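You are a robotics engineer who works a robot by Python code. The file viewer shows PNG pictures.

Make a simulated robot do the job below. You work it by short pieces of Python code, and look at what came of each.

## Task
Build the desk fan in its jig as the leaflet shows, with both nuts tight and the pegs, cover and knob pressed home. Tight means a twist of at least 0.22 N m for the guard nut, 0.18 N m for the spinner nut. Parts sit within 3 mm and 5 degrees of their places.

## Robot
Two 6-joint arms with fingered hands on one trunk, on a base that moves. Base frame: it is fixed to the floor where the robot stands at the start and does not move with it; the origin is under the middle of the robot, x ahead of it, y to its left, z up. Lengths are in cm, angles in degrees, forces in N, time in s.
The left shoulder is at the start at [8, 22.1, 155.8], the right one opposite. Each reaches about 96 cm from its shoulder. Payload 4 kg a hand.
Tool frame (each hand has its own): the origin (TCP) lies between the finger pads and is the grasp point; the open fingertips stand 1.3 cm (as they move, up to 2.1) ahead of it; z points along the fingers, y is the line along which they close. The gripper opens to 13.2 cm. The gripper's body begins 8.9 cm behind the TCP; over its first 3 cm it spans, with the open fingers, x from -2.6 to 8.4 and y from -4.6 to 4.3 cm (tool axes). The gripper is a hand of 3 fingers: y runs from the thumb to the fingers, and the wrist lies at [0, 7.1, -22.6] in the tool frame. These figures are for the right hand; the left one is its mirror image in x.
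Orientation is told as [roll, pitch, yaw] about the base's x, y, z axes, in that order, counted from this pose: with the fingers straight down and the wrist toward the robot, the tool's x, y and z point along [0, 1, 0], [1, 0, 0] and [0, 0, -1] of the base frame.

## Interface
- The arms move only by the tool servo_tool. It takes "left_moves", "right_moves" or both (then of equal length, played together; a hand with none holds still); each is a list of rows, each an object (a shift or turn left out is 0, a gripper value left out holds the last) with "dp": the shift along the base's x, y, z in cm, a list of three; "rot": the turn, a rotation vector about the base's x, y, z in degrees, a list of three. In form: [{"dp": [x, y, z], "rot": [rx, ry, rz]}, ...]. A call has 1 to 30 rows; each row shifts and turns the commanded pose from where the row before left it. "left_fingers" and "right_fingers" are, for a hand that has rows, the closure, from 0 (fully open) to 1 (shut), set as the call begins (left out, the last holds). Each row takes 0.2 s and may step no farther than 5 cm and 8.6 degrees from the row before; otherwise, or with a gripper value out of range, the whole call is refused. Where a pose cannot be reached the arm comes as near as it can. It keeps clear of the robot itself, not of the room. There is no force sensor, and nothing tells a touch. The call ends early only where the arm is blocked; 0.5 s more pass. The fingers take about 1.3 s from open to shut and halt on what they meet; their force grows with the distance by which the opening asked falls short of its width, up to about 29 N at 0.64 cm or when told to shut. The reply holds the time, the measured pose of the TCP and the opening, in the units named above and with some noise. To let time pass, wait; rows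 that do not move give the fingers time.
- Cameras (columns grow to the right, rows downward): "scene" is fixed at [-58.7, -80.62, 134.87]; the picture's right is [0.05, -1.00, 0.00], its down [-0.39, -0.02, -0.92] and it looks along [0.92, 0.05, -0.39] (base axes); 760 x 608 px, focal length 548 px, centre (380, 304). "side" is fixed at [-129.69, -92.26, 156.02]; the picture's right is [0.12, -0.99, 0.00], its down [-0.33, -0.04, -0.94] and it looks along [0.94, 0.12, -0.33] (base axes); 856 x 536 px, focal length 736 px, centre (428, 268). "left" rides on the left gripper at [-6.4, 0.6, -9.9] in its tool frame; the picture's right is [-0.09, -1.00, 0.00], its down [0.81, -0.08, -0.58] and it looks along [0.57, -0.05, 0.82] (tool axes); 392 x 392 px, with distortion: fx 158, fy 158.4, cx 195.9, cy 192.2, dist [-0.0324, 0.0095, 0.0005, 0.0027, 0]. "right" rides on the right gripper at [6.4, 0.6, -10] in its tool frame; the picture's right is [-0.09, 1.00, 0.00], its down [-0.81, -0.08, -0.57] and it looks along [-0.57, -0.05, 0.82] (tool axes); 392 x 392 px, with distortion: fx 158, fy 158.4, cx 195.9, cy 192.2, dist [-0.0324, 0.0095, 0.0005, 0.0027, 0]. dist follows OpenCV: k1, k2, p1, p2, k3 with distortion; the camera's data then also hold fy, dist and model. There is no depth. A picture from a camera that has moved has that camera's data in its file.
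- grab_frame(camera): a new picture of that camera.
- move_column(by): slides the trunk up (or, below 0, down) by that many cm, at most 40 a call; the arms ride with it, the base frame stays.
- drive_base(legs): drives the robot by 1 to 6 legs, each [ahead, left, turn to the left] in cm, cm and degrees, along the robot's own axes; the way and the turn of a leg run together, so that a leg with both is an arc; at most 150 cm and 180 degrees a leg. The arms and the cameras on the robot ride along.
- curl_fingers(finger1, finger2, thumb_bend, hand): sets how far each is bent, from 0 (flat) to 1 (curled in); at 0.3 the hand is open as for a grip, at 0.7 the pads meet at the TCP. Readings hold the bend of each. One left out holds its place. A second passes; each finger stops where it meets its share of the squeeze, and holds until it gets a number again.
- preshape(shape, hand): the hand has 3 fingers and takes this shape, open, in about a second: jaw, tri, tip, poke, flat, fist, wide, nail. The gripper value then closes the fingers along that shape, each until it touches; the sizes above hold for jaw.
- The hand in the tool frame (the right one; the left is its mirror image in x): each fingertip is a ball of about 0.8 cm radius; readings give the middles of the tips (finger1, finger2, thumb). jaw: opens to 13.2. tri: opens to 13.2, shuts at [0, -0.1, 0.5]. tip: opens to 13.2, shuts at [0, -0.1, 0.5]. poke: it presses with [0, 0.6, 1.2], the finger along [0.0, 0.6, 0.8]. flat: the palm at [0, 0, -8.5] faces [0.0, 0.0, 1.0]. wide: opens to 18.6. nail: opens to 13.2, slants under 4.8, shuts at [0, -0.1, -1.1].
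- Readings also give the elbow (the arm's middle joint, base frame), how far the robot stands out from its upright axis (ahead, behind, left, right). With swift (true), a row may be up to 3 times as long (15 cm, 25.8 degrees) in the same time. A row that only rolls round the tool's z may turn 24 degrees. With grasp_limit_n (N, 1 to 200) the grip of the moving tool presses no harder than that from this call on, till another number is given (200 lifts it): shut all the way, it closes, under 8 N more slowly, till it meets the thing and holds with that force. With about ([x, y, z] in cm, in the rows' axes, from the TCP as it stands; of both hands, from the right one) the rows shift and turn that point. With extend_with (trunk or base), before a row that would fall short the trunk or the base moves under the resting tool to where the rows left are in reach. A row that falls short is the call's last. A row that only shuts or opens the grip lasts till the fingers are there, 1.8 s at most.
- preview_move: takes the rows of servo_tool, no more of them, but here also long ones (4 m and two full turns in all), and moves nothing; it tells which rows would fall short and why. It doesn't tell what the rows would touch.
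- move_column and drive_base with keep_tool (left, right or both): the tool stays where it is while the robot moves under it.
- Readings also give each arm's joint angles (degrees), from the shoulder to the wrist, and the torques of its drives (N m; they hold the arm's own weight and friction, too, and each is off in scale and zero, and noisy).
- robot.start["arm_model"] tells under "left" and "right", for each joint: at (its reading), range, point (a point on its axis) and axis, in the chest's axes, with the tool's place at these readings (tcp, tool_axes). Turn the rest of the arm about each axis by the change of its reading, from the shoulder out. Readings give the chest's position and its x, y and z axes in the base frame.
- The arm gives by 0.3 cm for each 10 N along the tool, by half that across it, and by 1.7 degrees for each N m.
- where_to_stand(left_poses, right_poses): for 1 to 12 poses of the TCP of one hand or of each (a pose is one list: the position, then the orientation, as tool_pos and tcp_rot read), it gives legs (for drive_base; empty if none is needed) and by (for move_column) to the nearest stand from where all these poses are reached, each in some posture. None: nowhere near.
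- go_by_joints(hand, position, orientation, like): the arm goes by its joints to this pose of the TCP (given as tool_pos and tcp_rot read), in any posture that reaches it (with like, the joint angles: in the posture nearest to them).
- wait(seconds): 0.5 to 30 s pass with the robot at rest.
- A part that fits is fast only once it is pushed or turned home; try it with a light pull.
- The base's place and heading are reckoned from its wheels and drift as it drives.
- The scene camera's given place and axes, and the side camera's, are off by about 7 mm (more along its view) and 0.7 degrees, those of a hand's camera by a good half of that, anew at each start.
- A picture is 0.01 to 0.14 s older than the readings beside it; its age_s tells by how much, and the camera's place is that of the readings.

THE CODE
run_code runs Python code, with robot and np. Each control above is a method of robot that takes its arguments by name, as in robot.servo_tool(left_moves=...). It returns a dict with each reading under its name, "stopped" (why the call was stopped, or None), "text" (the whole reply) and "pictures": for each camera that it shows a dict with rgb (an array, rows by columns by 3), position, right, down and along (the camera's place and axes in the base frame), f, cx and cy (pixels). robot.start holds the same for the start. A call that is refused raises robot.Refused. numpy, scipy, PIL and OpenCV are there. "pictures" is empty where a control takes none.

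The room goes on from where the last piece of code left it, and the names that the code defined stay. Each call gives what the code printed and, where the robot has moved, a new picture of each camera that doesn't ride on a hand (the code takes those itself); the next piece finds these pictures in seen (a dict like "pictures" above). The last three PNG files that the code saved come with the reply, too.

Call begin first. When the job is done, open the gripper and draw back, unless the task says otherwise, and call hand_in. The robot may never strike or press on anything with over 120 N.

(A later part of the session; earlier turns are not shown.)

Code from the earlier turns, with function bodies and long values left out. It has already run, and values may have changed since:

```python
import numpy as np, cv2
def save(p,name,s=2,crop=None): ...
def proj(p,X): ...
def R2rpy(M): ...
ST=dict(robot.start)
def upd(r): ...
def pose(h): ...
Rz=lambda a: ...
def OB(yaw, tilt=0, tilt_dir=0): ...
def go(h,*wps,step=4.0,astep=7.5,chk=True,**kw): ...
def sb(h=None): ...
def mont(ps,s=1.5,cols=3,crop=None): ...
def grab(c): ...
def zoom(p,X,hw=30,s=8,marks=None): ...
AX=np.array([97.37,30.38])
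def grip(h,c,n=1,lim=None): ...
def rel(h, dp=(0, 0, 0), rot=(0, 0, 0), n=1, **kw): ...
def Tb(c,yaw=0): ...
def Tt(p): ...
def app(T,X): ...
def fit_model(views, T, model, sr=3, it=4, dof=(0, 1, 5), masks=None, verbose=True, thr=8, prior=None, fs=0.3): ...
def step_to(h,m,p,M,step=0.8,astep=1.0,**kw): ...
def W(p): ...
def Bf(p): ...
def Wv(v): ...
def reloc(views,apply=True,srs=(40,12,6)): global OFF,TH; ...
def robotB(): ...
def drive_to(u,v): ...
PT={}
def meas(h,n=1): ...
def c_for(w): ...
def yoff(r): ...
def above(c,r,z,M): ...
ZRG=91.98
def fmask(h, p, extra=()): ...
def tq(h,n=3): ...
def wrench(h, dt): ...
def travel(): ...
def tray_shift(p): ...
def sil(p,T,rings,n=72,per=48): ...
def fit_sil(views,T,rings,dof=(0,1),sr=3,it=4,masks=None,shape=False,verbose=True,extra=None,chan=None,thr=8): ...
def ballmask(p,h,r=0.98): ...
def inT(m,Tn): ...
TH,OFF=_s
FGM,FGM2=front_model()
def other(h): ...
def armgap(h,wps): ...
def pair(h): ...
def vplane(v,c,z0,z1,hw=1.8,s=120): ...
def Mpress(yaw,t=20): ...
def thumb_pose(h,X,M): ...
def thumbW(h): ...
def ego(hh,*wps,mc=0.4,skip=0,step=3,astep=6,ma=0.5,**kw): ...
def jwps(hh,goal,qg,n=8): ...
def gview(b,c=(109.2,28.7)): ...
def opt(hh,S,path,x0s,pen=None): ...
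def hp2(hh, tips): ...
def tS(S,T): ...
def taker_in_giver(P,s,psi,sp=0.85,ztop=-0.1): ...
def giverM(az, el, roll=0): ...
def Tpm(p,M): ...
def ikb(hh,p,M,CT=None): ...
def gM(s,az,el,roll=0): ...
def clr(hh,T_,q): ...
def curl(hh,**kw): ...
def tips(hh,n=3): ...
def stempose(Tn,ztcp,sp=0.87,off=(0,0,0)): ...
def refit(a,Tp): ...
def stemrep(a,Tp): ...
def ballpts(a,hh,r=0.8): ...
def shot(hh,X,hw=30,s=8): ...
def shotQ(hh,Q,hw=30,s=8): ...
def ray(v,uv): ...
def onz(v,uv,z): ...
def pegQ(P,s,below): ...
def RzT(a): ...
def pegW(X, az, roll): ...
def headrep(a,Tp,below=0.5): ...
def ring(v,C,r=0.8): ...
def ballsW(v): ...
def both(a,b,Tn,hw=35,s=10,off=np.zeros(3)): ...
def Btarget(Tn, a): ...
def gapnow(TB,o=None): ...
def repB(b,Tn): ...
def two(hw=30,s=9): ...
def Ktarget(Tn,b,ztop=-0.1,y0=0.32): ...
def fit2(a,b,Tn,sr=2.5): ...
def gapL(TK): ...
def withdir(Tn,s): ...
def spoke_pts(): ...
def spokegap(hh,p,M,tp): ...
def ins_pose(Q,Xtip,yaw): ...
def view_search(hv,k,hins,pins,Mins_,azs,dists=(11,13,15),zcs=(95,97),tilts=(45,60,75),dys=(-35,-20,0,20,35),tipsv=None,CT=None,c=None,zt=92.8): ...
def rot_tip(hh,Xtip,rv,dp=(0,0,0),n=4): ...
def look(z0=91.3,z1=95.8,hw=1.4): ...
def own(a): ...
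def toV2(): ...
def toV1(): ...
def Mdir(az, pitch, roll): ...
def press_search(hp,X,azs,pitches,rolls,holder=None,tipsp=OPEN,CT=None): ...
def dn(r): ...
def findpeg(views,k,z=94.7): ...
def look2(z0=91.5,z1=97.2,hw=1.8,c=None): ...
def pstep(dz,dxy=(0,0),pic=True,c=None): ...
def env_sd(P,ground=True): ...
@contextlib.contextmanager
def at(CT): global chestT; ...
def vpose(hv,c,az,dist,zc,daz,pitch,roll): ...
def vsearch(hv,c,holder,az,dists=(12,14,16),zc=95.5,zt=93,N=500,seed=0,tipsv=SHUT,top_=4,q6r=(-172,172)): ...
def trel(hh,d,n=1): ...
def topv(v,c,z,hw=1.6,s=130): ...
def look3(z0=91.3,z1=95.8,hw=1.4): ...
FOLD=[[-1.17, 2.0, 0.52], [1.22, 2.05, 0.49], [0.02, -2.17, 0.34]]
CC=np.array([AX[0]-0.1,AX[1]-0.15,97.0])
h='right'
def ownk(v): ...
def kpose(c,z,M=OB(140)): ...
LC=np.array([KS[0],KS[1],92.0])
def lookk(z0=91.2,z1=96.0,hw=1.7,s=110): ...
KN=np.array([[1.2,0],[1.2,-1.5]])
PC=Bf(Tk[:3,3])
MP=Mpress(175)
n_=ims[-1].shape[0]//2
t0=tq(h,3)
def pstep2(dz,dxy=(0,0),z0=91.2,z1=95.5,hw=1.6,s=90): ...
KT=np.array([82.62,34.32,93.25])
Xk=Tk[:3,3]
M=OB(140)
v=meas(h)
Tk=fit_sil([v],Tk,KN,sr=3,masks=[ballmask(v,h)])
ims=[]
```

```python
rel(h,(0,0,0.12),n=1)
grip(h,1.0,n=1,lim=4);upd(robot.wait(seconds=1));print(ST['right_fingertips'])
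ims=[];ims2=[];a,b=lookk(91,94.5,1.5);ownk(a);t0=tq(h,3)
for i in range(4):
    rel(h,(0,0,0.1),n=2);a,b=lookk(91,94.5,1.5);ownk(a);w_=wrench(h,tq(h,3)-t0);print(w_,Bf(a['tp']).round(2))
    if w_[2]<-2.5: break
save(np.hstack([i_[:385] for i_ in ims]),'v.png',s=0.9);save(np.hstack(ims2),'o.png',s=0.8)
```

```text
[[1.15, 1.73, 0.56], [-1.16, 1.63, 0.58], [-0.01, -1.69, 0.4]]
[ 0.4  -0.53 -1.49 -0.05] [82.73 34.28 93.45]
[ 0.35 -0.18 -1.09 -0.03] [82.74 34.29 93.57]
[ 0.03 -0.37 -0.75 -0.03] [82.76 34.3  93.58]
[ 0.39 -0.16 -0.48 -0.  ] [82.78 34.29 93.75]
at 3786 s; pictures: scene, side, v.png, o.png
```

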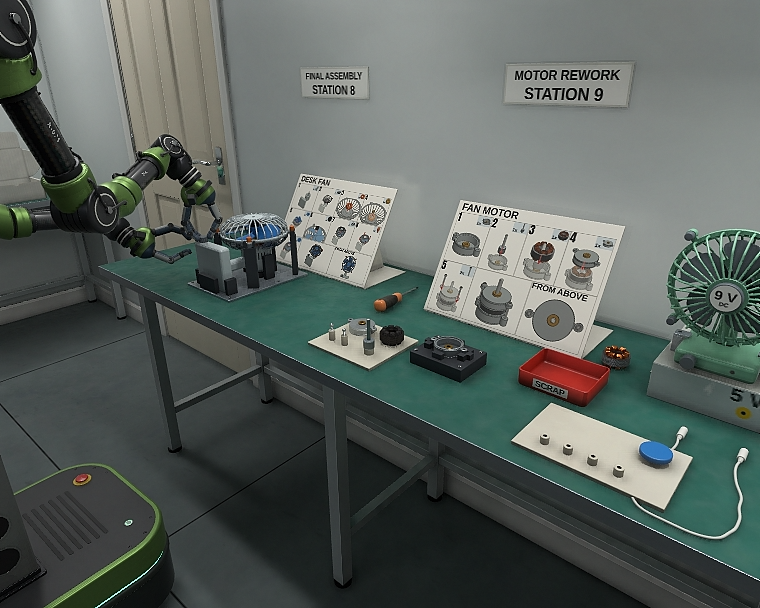

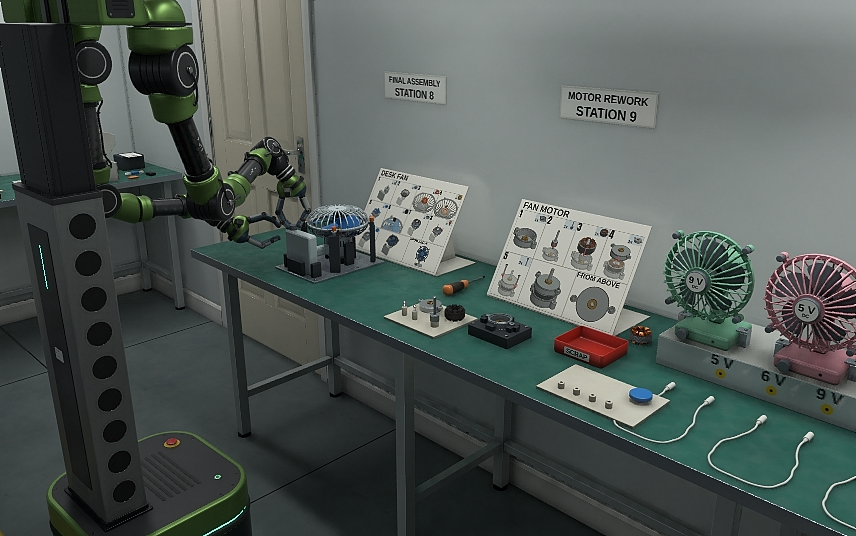

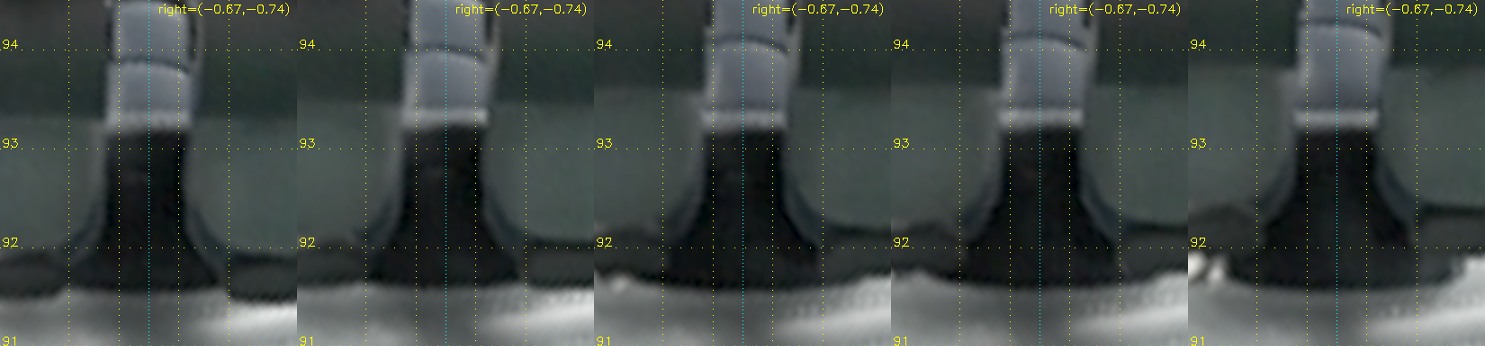

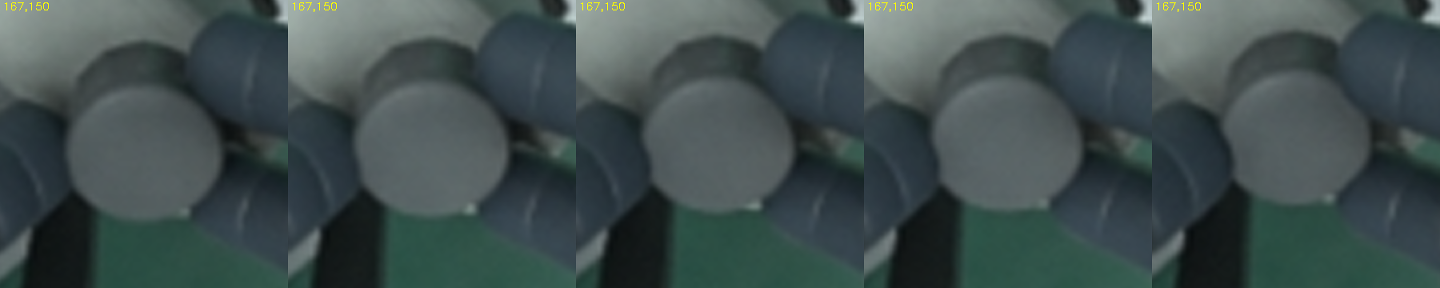

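```python
grip(h,c_for(3.8),n=1,lim=200);rel(h,(0,0,4),n=4)
ego(h,(W([80,24,103]),OB(135)),step=2.5,astep=5)
p,M_=pose('left');ego('left',(p+Wv([-2,8,2]),M_),step=2)
goal=(W([80,60,103]),OB(-130));wp=jwps('left',goal,ikb('left',*goal)[0],10);ego('left',*wp)
grip('left',0,n=1);grip('right',0,n=1)
travel();drive_to(34,36);drive_to(34,-82)
go('right',(W([84,-80,93]),OB(110)),chk=True) if armgap('right',[(W([84,-80,93]),OB(110))])>1 else print('gap small')
m=meas('right');DT=tray_shift(m);save(m,'a.png',s=2);sb()
```

```text
hand 4.16 arm 17.22 margin 11 err 0.00 gap 9.0
hand 4.50 arm 10.93 margin 39 err 0.00 gap 20.1
hand 7.86 arm 14.08 margin 15 err 0.00 gap 15.3
(array([33.717, 36.18 ]), np.float64(0.17820166971548446))
(array([ 33.485, -80.451]), np.float64(0.17820166971548446))
gap small
tray shift [-0.268 -0.361  0.   ] 0.43
left t 3812.5 B [ 82.181 -61.849 103.163] rpy [   0.2     -0.4   -136.222] open 13.12 q [ -13.2    5.6  124.   -33.  -102.5 -138.4]
right t 3812.5 B [  81.148 -105.663  103.123] rpy [ -0.3     0.    126.678] open 13.05 q [  -4.     4.   125.8  -33.6 -102.9 -137.9]
at 3812 s; pictures: scene, side, a.png
```

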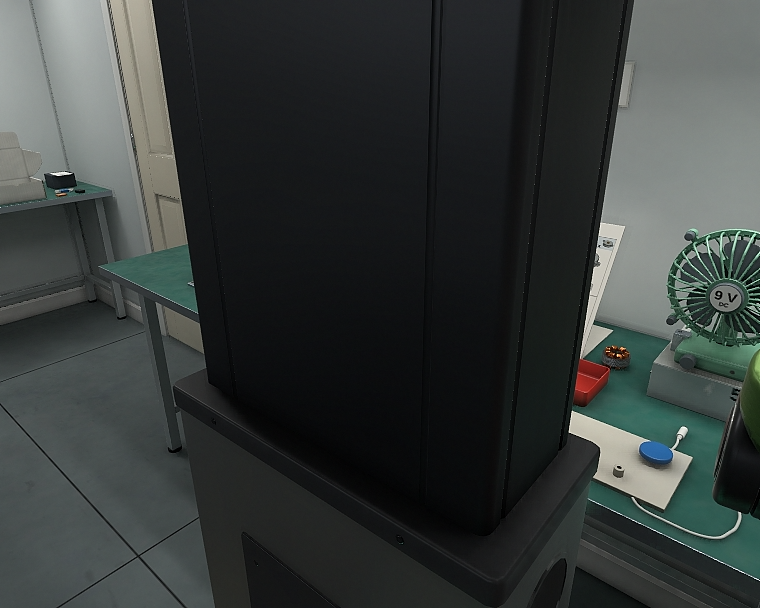

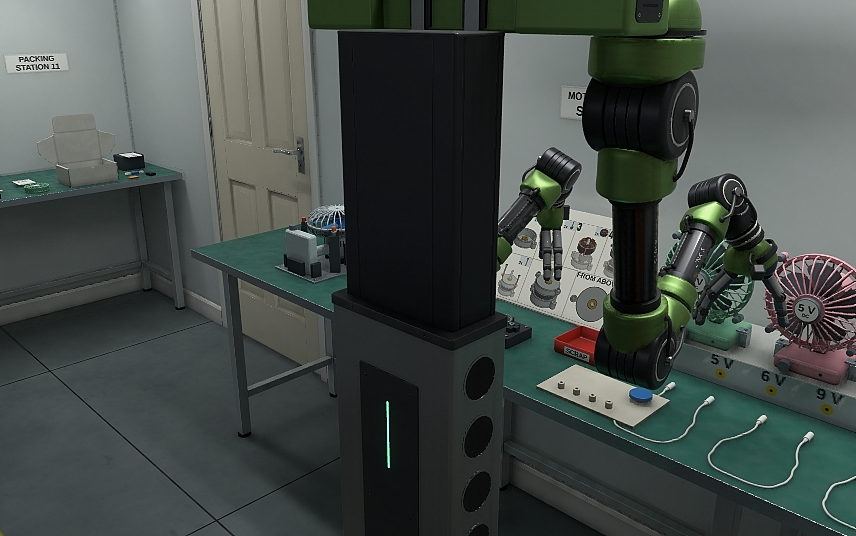

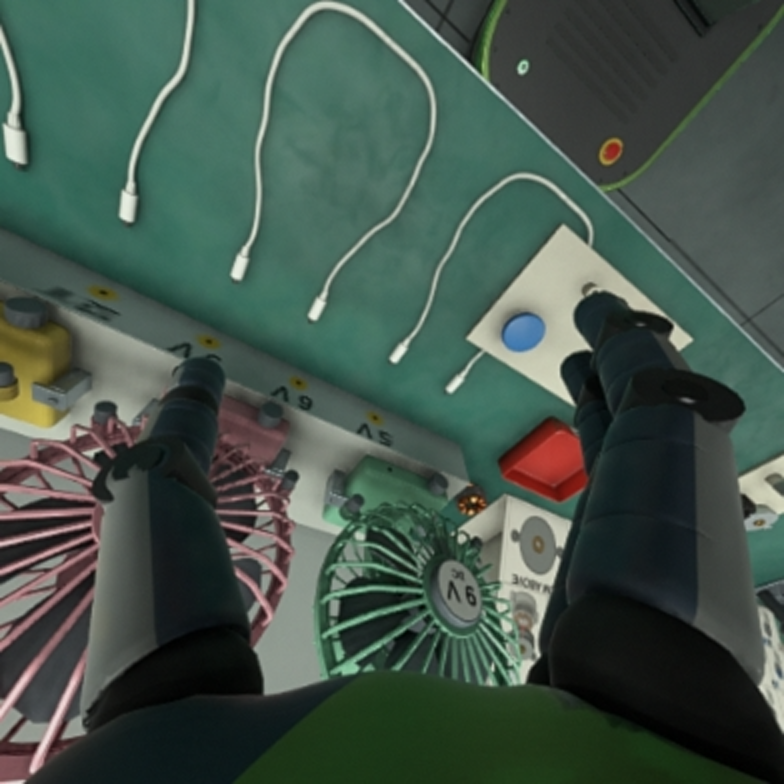

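```python
p,M_=pose('left');go('left',(p+Wv([2,14,0]),M_))
wp=[(W([84,-80,93]),OB(110))];g_=armgap('right',wp);print(g_);assert g_>1
go('right',*wp);m=meas('right');DT=tray_shift(m)
h='right';c=PT['cover'][:3]+DT;M=OB(140)
grip(h,c_for(7.5),n=1,lim=200)
CV=np.array([[2.34,0],[2.34,-0.6]])
vs=[]
for dx,z in ((0,87),(5,85),(-3,85),(0,84)):
    go(h,(above(c,2.34,z,M)+M@np.array([dx,0,0]),M),step=2.5);vs.append(meas(h))
Tc=fit_sil(vs[:1],Tb(c),CV,sr=8,it=5,masks=[ballmask(vs[0],h)])
Tc,CV2=fit_sil(vs,Tc,CV,dof=(0,1,2),sr=4,it=6,shape=True,masks=[ballmask(v,h) for v in vs]);print(Bf(Tc[:3,3]))
save(np.hstack([zoom(v,Tc[:3,3],hw=40,s=5,marks=app(Tc,sil(v,Tc,CV2))) for v in vs]),'a.png',s=1)
```

```text
12.257607772577792
tray shift [-0.053  0.538  0.   ] 0.81
sil (array([ 82.02, -87.38,  80.45]), array([ 0.,  0., -0.]))  n 50 med 0.25
sil (array([ 82.01, -87.21,  80.5 ]), array([ 0.,  0., -0.])) [[2.35, 0.0], [2.35, -0.79]] n 189 med 0.26
[ 82.013 -87.21   80.495]
at 3825 s; pictures: scene, side, a.png
```

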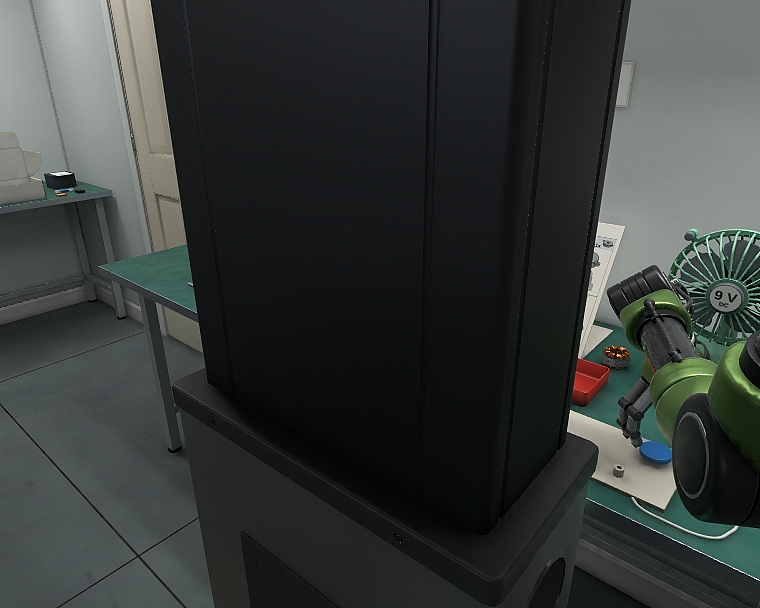

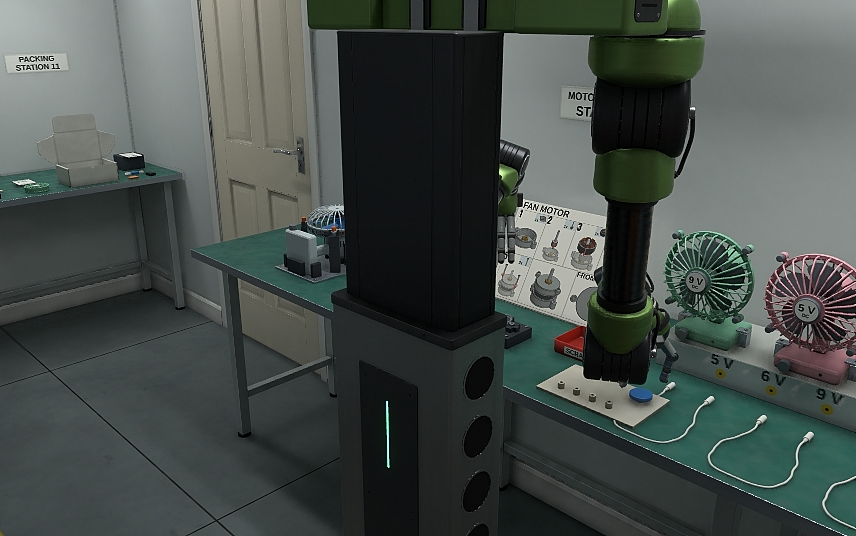

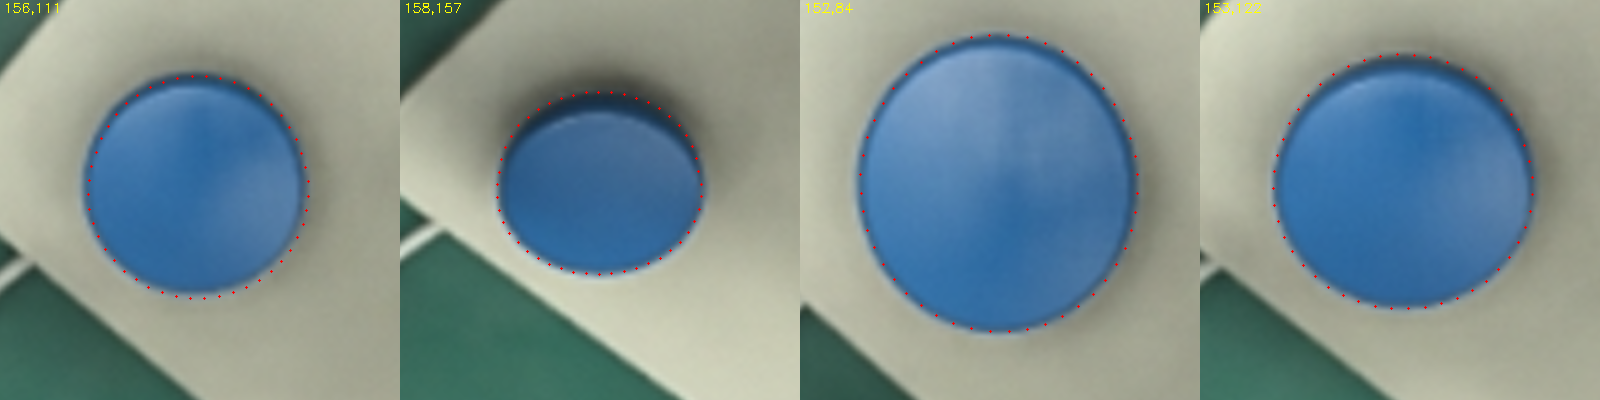

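```python
CV=np.array([[2.35,0],[2.35,-0.72]]);zt=80.48
v=vs[-1];Tc=fit_sil([v],Tb([82.01,-87.21,zt]),CV,masks=[ballmask(v,h)]);print(yoff(2.35))
off=np.array([-0.08,yoff(2.35)+0.17,0])
grip(h,c_for(6.4),n=1)
step_to(h,v,Tc[:3,3]-M@(off+[0,0,1.4]),M);v=meas(h);Tc=fit_sil([v],Tc,CV,masks=[ballmask(v,h)]);print(inT(v,Tc)[:3,3].round(2))
t0=tq(h,3)
step_to(h,v,Tc[:3,3]-M@(off+[0,0,0.13]),M,step=0.4);v=meas(h);Tc=fit_sil([v],Tc,CV,masks=[ballmask(v,h)]);print(inT(v,Tc)[:3,3].round(2),wrench(h,tq(h,2)-t0),ST['right_fingertips'])
Tz=fit_sil([v],Tc,CV,dof=(0,1,2),masks=[ballmask(v,h)]);print(inT(v,Tz)[:3,3].round(2))
save(zoom(v,Tc[:3,3],hw=65,s=6,marks=app(Tc,sil(v,Tc,CV))),'a.png',s=1)
```

```text
sil (array([ 81.99, -87.2 ,  80.48]), array([ 0.,  0., -0.]))  n 49 med 0.11
0.0708394072043546
sil (array([ 82.02, -87.25,  80.48]), array([ 0.,  0., -0.]))  n 49 med 0.24
[-0.11  0.24  1.47]
sil (array([ 82.03, -87.27,  80.48]), array([ 0.,  0., -0.]))  n 47 med 0.34
[-0.14  0.23  0.12] [-0.58  0.01  0.96  0.  ] [[1.14, 4.03, 0.64], [-1.17, 3.98, 0.52], [0.04, -4.13, 0.39]]
sil (array([ 81.93, -87.31,  80.63]), array([ 0.,  0., -0.]))  n 46 med 0.11
[-0.05  0.28 -0.04]
at 3832 s; pictures: scene, side, a.png
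```

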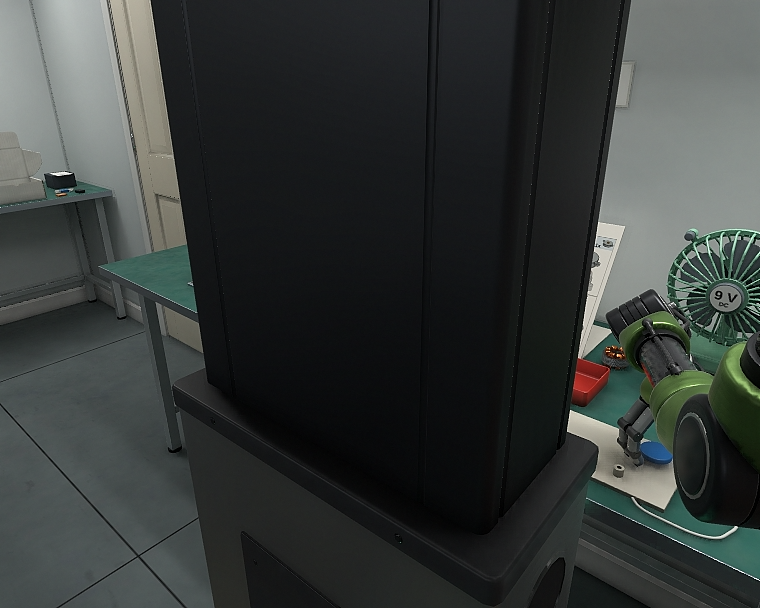

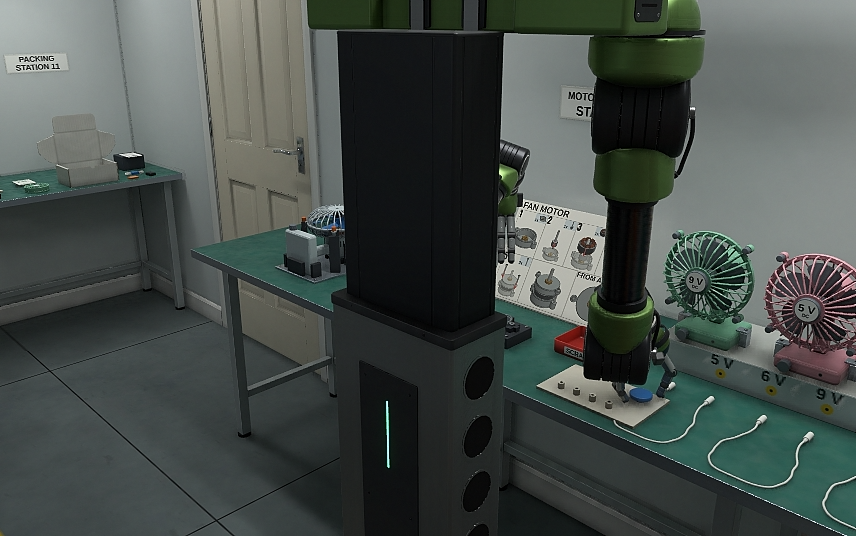

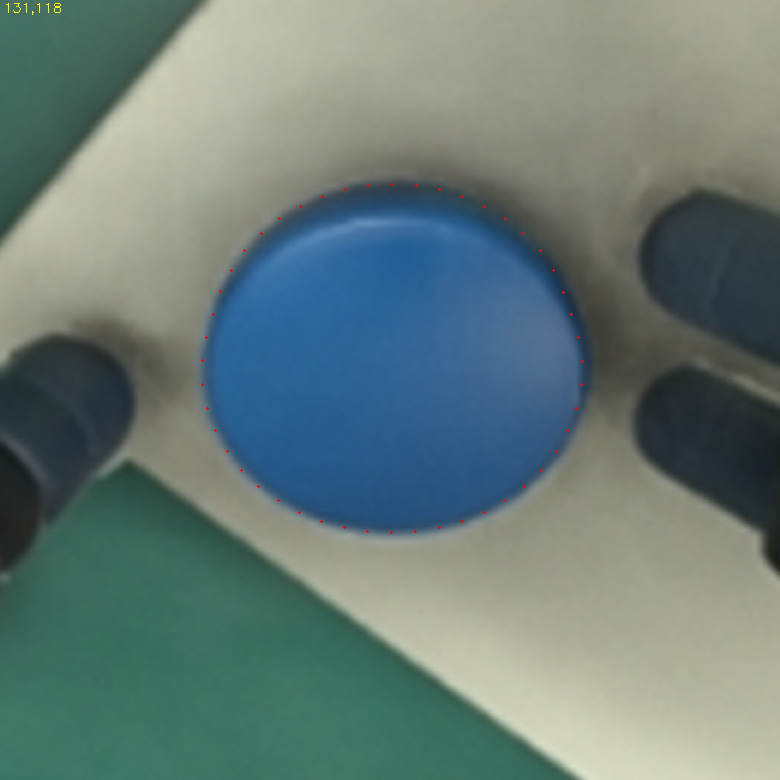

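```python
trel(h,(-0.02,0.02,-0.05));ims2=[]
def ownc(v): ims2.append(zoom(v,app(Tt(v),np.array([[0,0.25,0.3]]))[0],hw=48,s=5))
grip(h,c_for(5.3),lim=200);v=meas(h);ownc(v)
grip(h,1.0,n=1,lim=7);upd(robot.wait(seconds=1));v=meas(h);ownc(v);print(ST['right_fingertips'],ST['right_opening'])
Tc=fit_sil([v],Tz,CV,dof=(0,1,2),masks=[ballmask(v,h)]);QC=inT(v,Tc);print(QC[:3,3].round(2))
t0=tq(h,3)
rel(h,(0,0,0.5),n=4);v=meas(h);Tc2=fit_sil([v],Tt(v)@QC,CV,dof=(0,1,2),masks=[ballmask(v,h)]);print(inT(v,Tc2)[:3,3].round(2),wrench(h,tq(h,2)-t0));ownc(v)
save(np.hstack(ims2),'o.png',s=1)
```

```text
[[1.21, 2.91, 0.51], [-1.17, 2.84, 0.46], [0.06, -2.96, 0.37]] 4.08
sil (array([ 81.99, -87.33,  80.75]), array([ 0.,  0., -0.]))  n 34 med 0.1
[ 0.03  0.2  -0.04]
sil (array([ 81.89, -87.39,  81.12]), array([-0.02,  0.04,  0.02]))  n 31 med 0.1
[ 0.04  0.21 -0.05] [-0.13  0.02  0.58  0.02]
at 3841 s; pictures: scene, side, o.png
```

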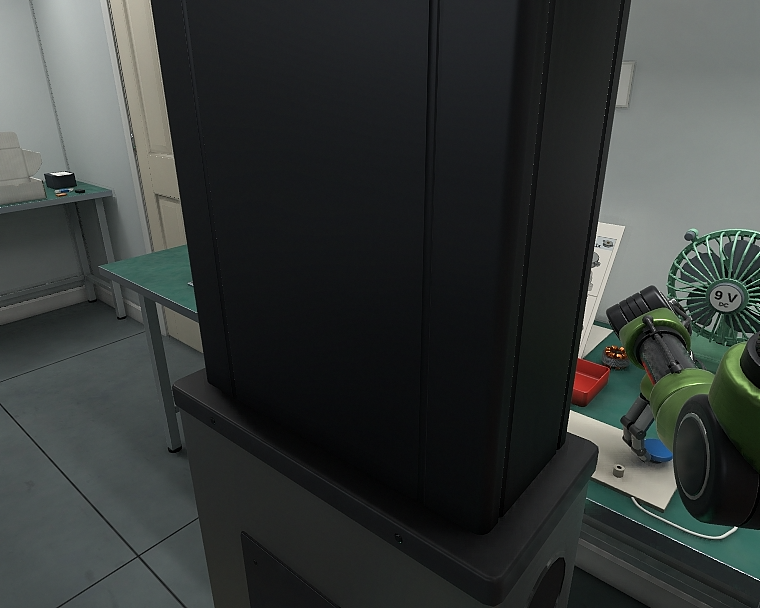

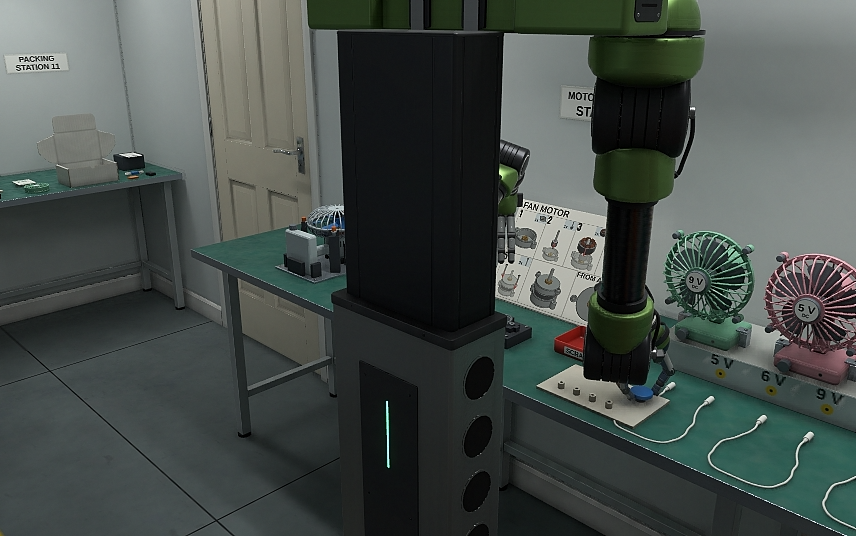

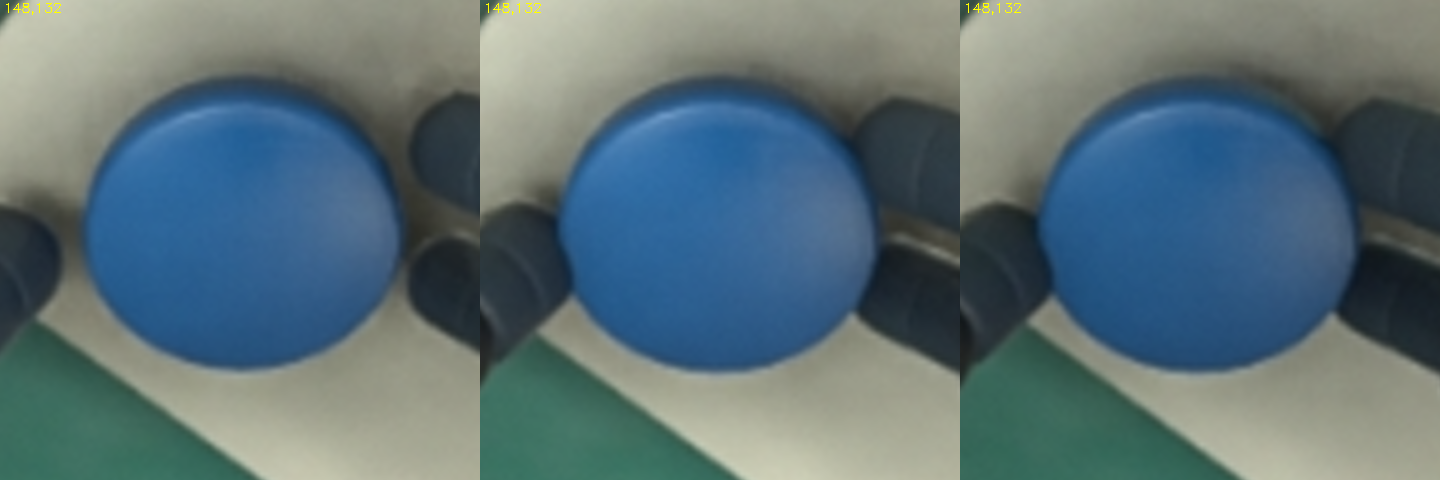

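```python
ims2=[]
upd(robot.wait(seconds=4));v=meas(h);ownc(v)
rel(h,(0,0,1.2),n=5);v=meas(h);ownc(v);print(wrench(h,tq(h,2)-t0))
rel(h,(0,0,4),n=4);v=meas(h);ownc(v);Tc2=fit_sil([v],Tt(v)@QC,CV,dof=(0,1,2),masks=[ballmask(v,h)]);print(inT(v,Tc2)[:3,3].round(2),ST['right_fingertips'])
save(np.hstack(ims2),'o.png',s=1);save(v,'a.png',s=2)
```

```text
[-0.39 -0.21  0.69  0.07]
sil (array([ 81.93, -87.41,  86.21]), array([-0.05,  0.03, -0.02]))  n 33 med 0.1
[0.   0.21 0.01] [[1.21, 2.91, 0.51], [-1.18, 2.92, 0.53], [0.06, -2.96, 0.37]]
at 3851 s; pictures: scene, side, o.png, a.png
```

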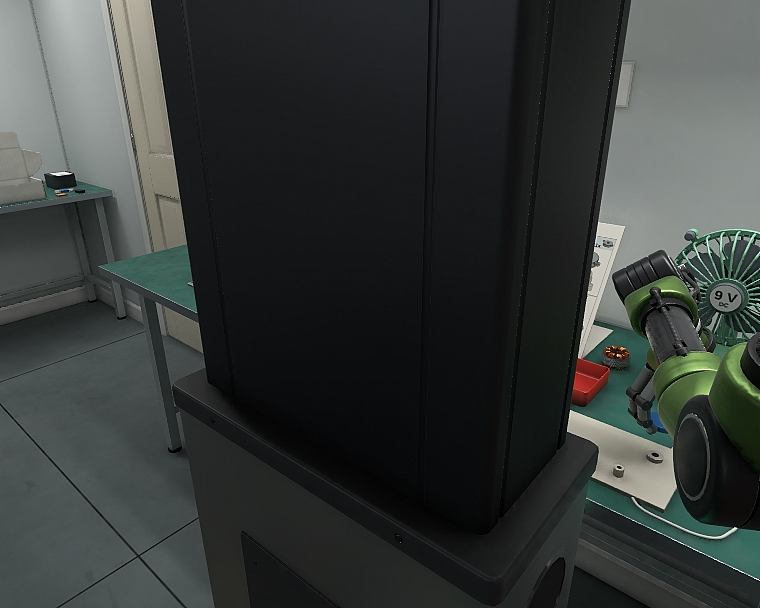

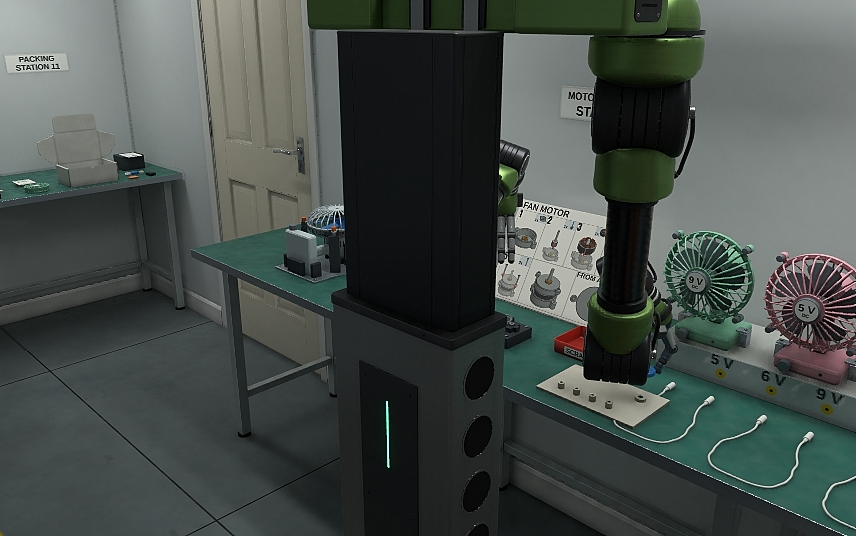

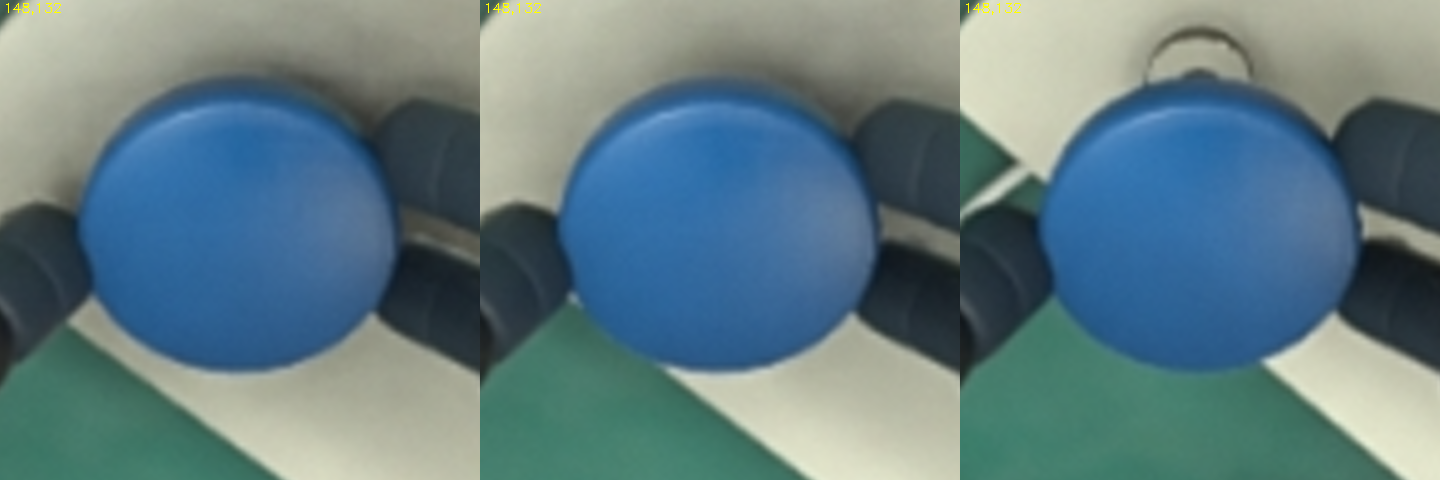

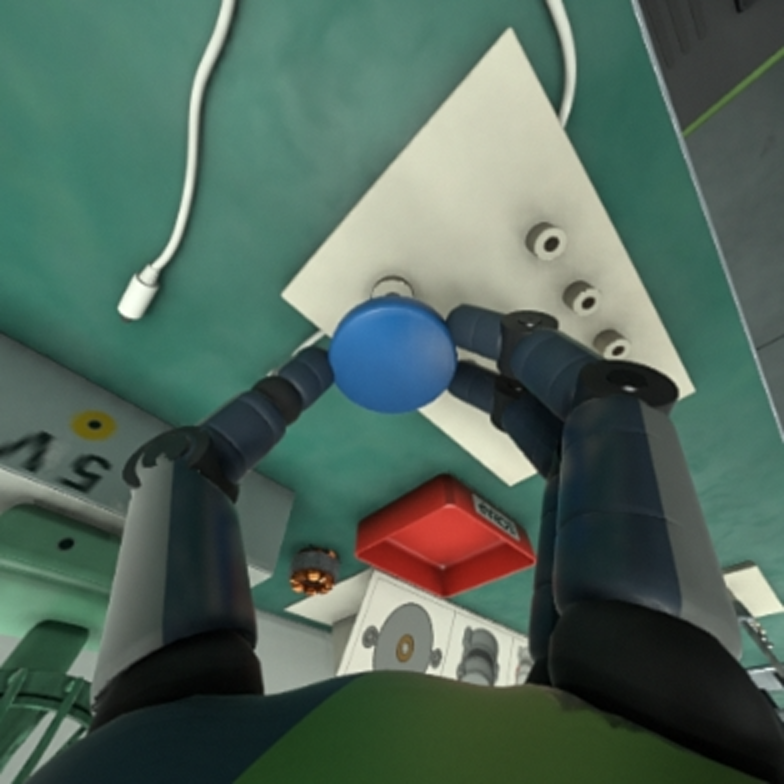

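```python
go(h,(W([82,-95,97]),OB(130)),step=2,astep=4)
travel();drive_to(34,38)
ego('right',(W([92,8,100]),OB(125)),step=2,astep=4)
ego('left',(W([94,52,104]),OB(-135)))
a,b=pair('right');reloc([a,b]);TA=Tb([*AX,ZRG],-0.9);reloc([a,b],apply=False,srs=(6,));print(robotB())
Tc2=fit_sil([a],Tt(a)@QC,CV,dof=(0,1,2),masks=[ballmask(a,h)]);print(inT(a,Tc2)[:3,3].round(2))
pI,MI=W([CC[0],CC[1],98.0]),OB(140);print(ikb('right',pI,MI))
for az in (-90,-70,-50,-30):
    for r in vsearch('left',CC,('right',pI,MI),az,dists=(13,15,17),zc=98.0,zt=97.3,N=1200,tipsv=FOLD,top_=2,seed=2): print('   ',r)
```

```text
(array([33.502, 36.75 ]), np.float64(-0.5217983302845113))
hand 10.69 arm 18.31 margin 15 err 0.00 gap 24.0
hand 10.50 arm 21.49 margin 13 err 0.00 gap 23.2
reloc n [61, 78] med 0.06 axis shift [-0.79  -2.038 -0.081] dTH -0.94
reloc n [61, 79] med 0.06 axis shift [-0.  0.  0.] dTH -0.0
(array([34.203, 37.686]), np.float64(0.42152148056266725))
sil (array([ 92.95,   9.97, 100.09]), array([ -0.01,   0.22, -14.28]))  n 34 med 0.07
[ 0.01  0.23 -0.03]
(array([ -20.159,   25.79 ,    0.   ,   85.105,  -34.037,  -88.812, -125.492]), np.float64(1.2416118771604197e-13), np.float64(26.188212835287857))
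    (-4.7, (-90, 15, 98.0, 10, 13, -34), 2.7, 2.3, 10.8, 52, [-49.0, -106.0], [-7.0, 22.0, 73.0, 40.0, -49.0, -120.0])
    (-5.37, (-90, 17, 98.0, 25, 15, -6), 3.2, 2.8, 11.4, 40, [-92.0, -86.0], [-9.0, 12.0, 84.0, 35.0, -26.0, -132.0])
    (-7.16, (-50, 17, 98.0, -10, 11, 54), 2.1, 2.3, 6.1, 14, [45.0, -120.0], [-20.0, -8.0, 92.0, 150.0, -32.0, 70.0])
    (-6.51, (-30, 17, 98.0, -10, 11, 54), 2.2, 3.2, 5.6, 23, [45.0, -120.0], [-40.0, -7.0, 91.0, -141.0, -36.0, -4.0])
at 3866 s; pictures: scene, side
```

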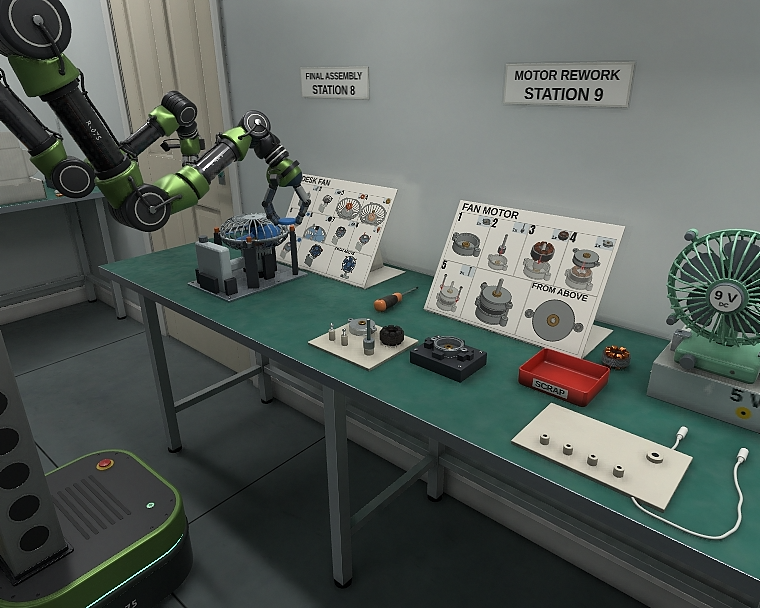

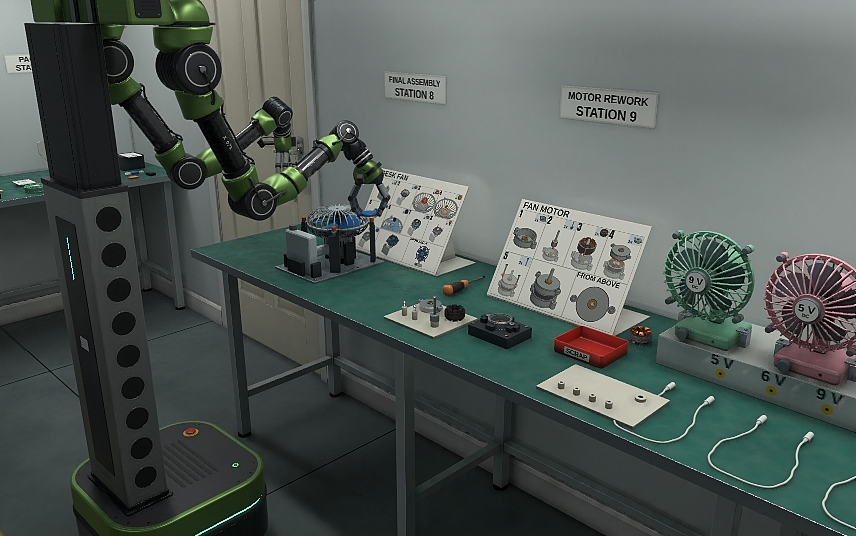

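```python
grip('left',0.8,n=1)
VC=vpose('left',CC,-90,15.5,98.4,10,13,-36);VS=(VC[0]+Wv([0,6,2]),VC[1]);qg=ikb('left',*VS)[0]
wp=jwps('left',VS,qg,8)
for p,M_ in wp+[VC]: print(Bf(p).round(1),R2rpy(Rz(-TH)@M_).round(0))
ego('left',*wp,VC,step=2.5,astep=6)
QC=np.eye(4);QC[:3,:3]=np.diag([1,-1,-1.]);QC[:3,3]=[0.08,0.05,0.0]
def cpose(c,z,M=OB(140)): return W([c[0],c[1],z])-M@QC[:3,3],M
ego('right',(W([93,14,104]),OB(132)),cpose(CC,102.5),step=2,astep=4)
a,b=pair('right');sb()
save(mont([a,b],s=2,cols=2),'ab.png',s=1)
LC=np.array([CC[0],CC[1],97.0])
save(np.hstack([vplane(b,LC,95.5,103.5,hw=3.6,s=90),vplane(a,LC,95.5,103.5,hw=3.6,s=90)]),'v.png',s=1)
```

```text
[ 95.6  51.9 102.1] [   6.   -5. -138.]
[ 96.7  49.7 100.5] [  13.  -10. -142.]
[97.7 47.4 99.4] [  21.  -15. -146.]
[98.6 45.2 98.9] [  30.  -19. -149.]
[99.5 43.4 99.2] [  40.  -23. -152.]
[100.5  42.  100. ] [  51.  -27. -155.]
[101.7  41.4 101.4] [  62.  -31. -158.]
[103.2  41.5 103.1] [  74.  -35. -161.]
[103.2  35.5 101.1] [  74.  -35. -161.]
hand 3.07 arm 11.44 margin 21 err 0.00 gap 20.5
hand 4.15 arm 17.44 margin 18 err 0.00 gap 2.8
left t 3876.1 B [103.312  35.477 101.354] rpy [  73.7    -35.2   -160.378] open 2.51 q [  -6.    21.9   74.4   38.9  -52.2 -117.7]
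right t 3876.1 B [ 97.624  30.378 102.464] rpy [  0.2     0.2   140.022] open 4.08 q [ -20.4   27.9   89.7  -34.5  -94.3 -129.2]
at 3876 s; pictures: scene, side, ab.png, v.png
```

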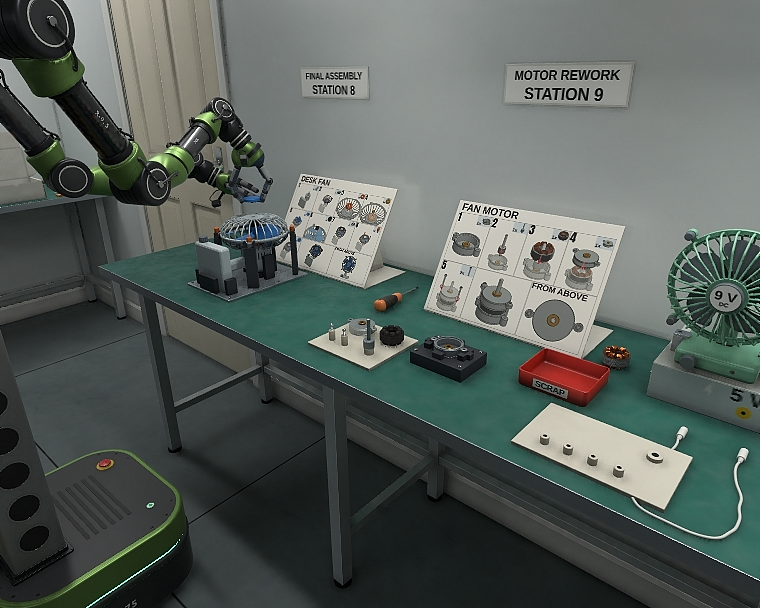

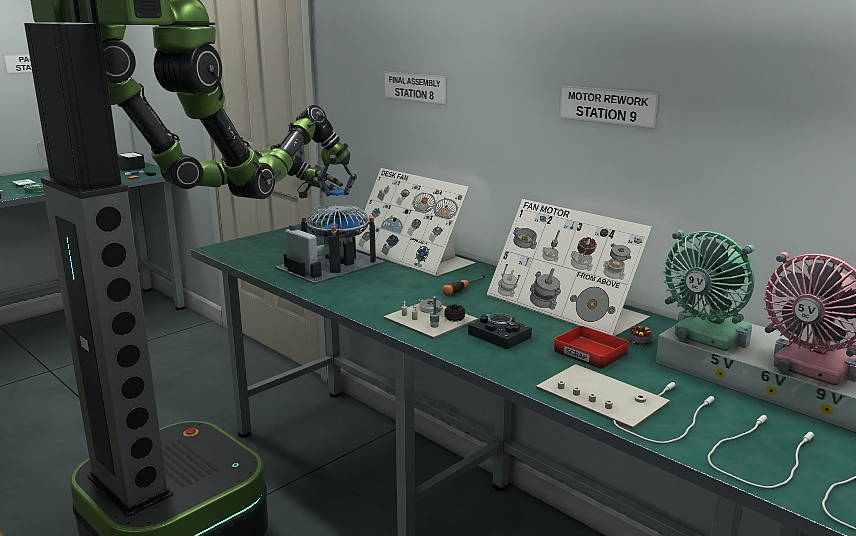

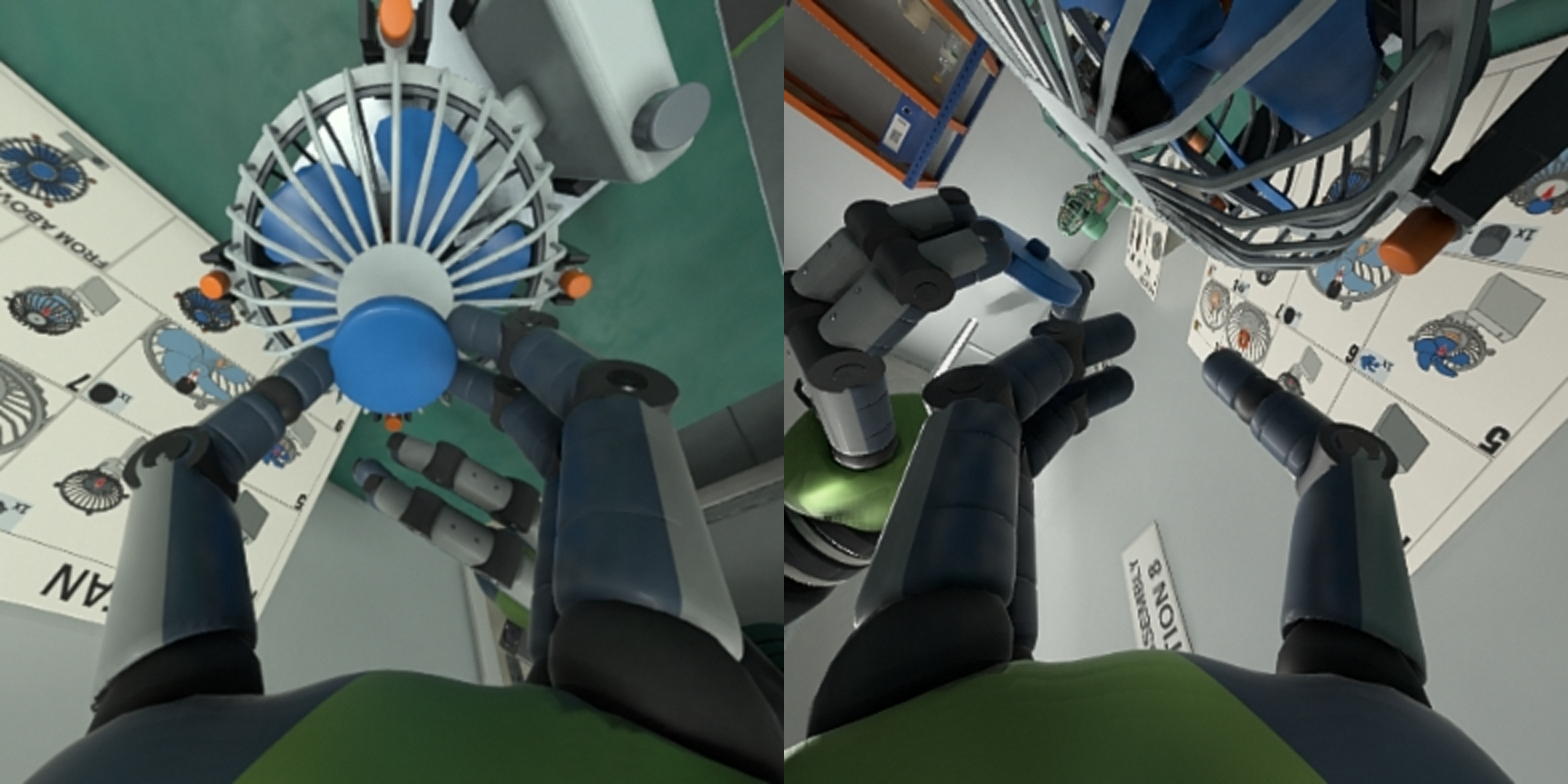

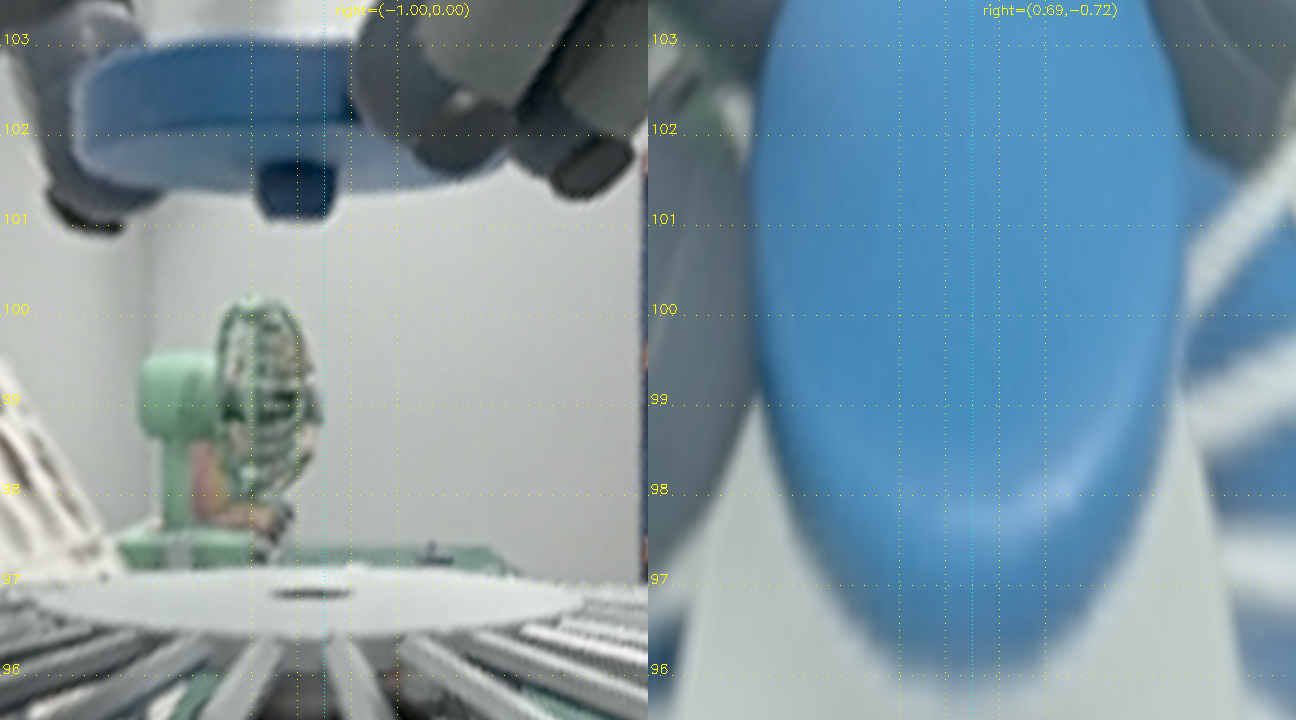

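```python
def cmp_own(a):
    HUB=np.array([[3.0,0]])
    mk=fmask('right',a).copy();Tc_=fit_sil([a],Tt(a)@QC,CV,dof=(0,1,2),masks=[ballmask(a,h)],verbose=False)
    hull=cv2.convexHull(proj(a,app(Tc_,sil(a,Tc_,CV*[1.08,1]))).astype('i4'));m2=np.zeros(mk.shape,'u1');cv2.fillConvexPoly(m2,hull,1);mk|=m2>0
    Tg=fit_model([a],TA,FGM2,sr=2.5,dof=(0,1,5),masks=[mk],verbose=False)
    Xc=app(Tc_,np.array([[0,0,-1.2]]))[0];Xg=app(Tg,np.array([[0,0,4.95]]))[0];d=Rz(-TH)@(Xg-Xc)
    print('cover',Bf(Xc).round(2),'hub',Bf(Xg).round(2),'d',d.round(2),'along tool y',round(d@np.array([np.cos(np.radians(140)),np.sin(np.radians(140)),0]),2))
cmp_own(a)
ims=[]
def lookc(z0=96.0,z1=100.0,hw=4.2,s=85):
    a,b=pair(h);ims.append(vplane(b,LC,z0,z1,hw=hw,s=s));return a,b
ego(h,(pose(h)[0]+Wv([-0.19,0,-2.0]),pose(h)[1]),step=0.7);a,b=lookc(96,101);cmp_own(a)
rel(h,(0,0,-1.4),n=4);a,b=lookc();cmp_own(a)
save(np.vstack(ims),'v.png',s=1.5);save(a,'a.png',s=2)
```

```text
cover [ 97.44  30.46 101.24] hub [97.3  30.43 96.93] d [-0.14 -0.02 -4.31] along tool y 0.1
hand 2.10 arm 15.46 margin 23 err 0.00 gap 2.6
cover [97.16 30.33 99.27] hub [97.3  30.34 96.93] d [ 0.14  0.01 -2.34] along tool y -0.1
cover [97.16 30.43 97.89] hub [97.32 30.36 96.93] d [ 0.16 -0.07 -0.96] along tool y -0.17
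at 3880 s; pictures: scene, side, v.png, a.png
```

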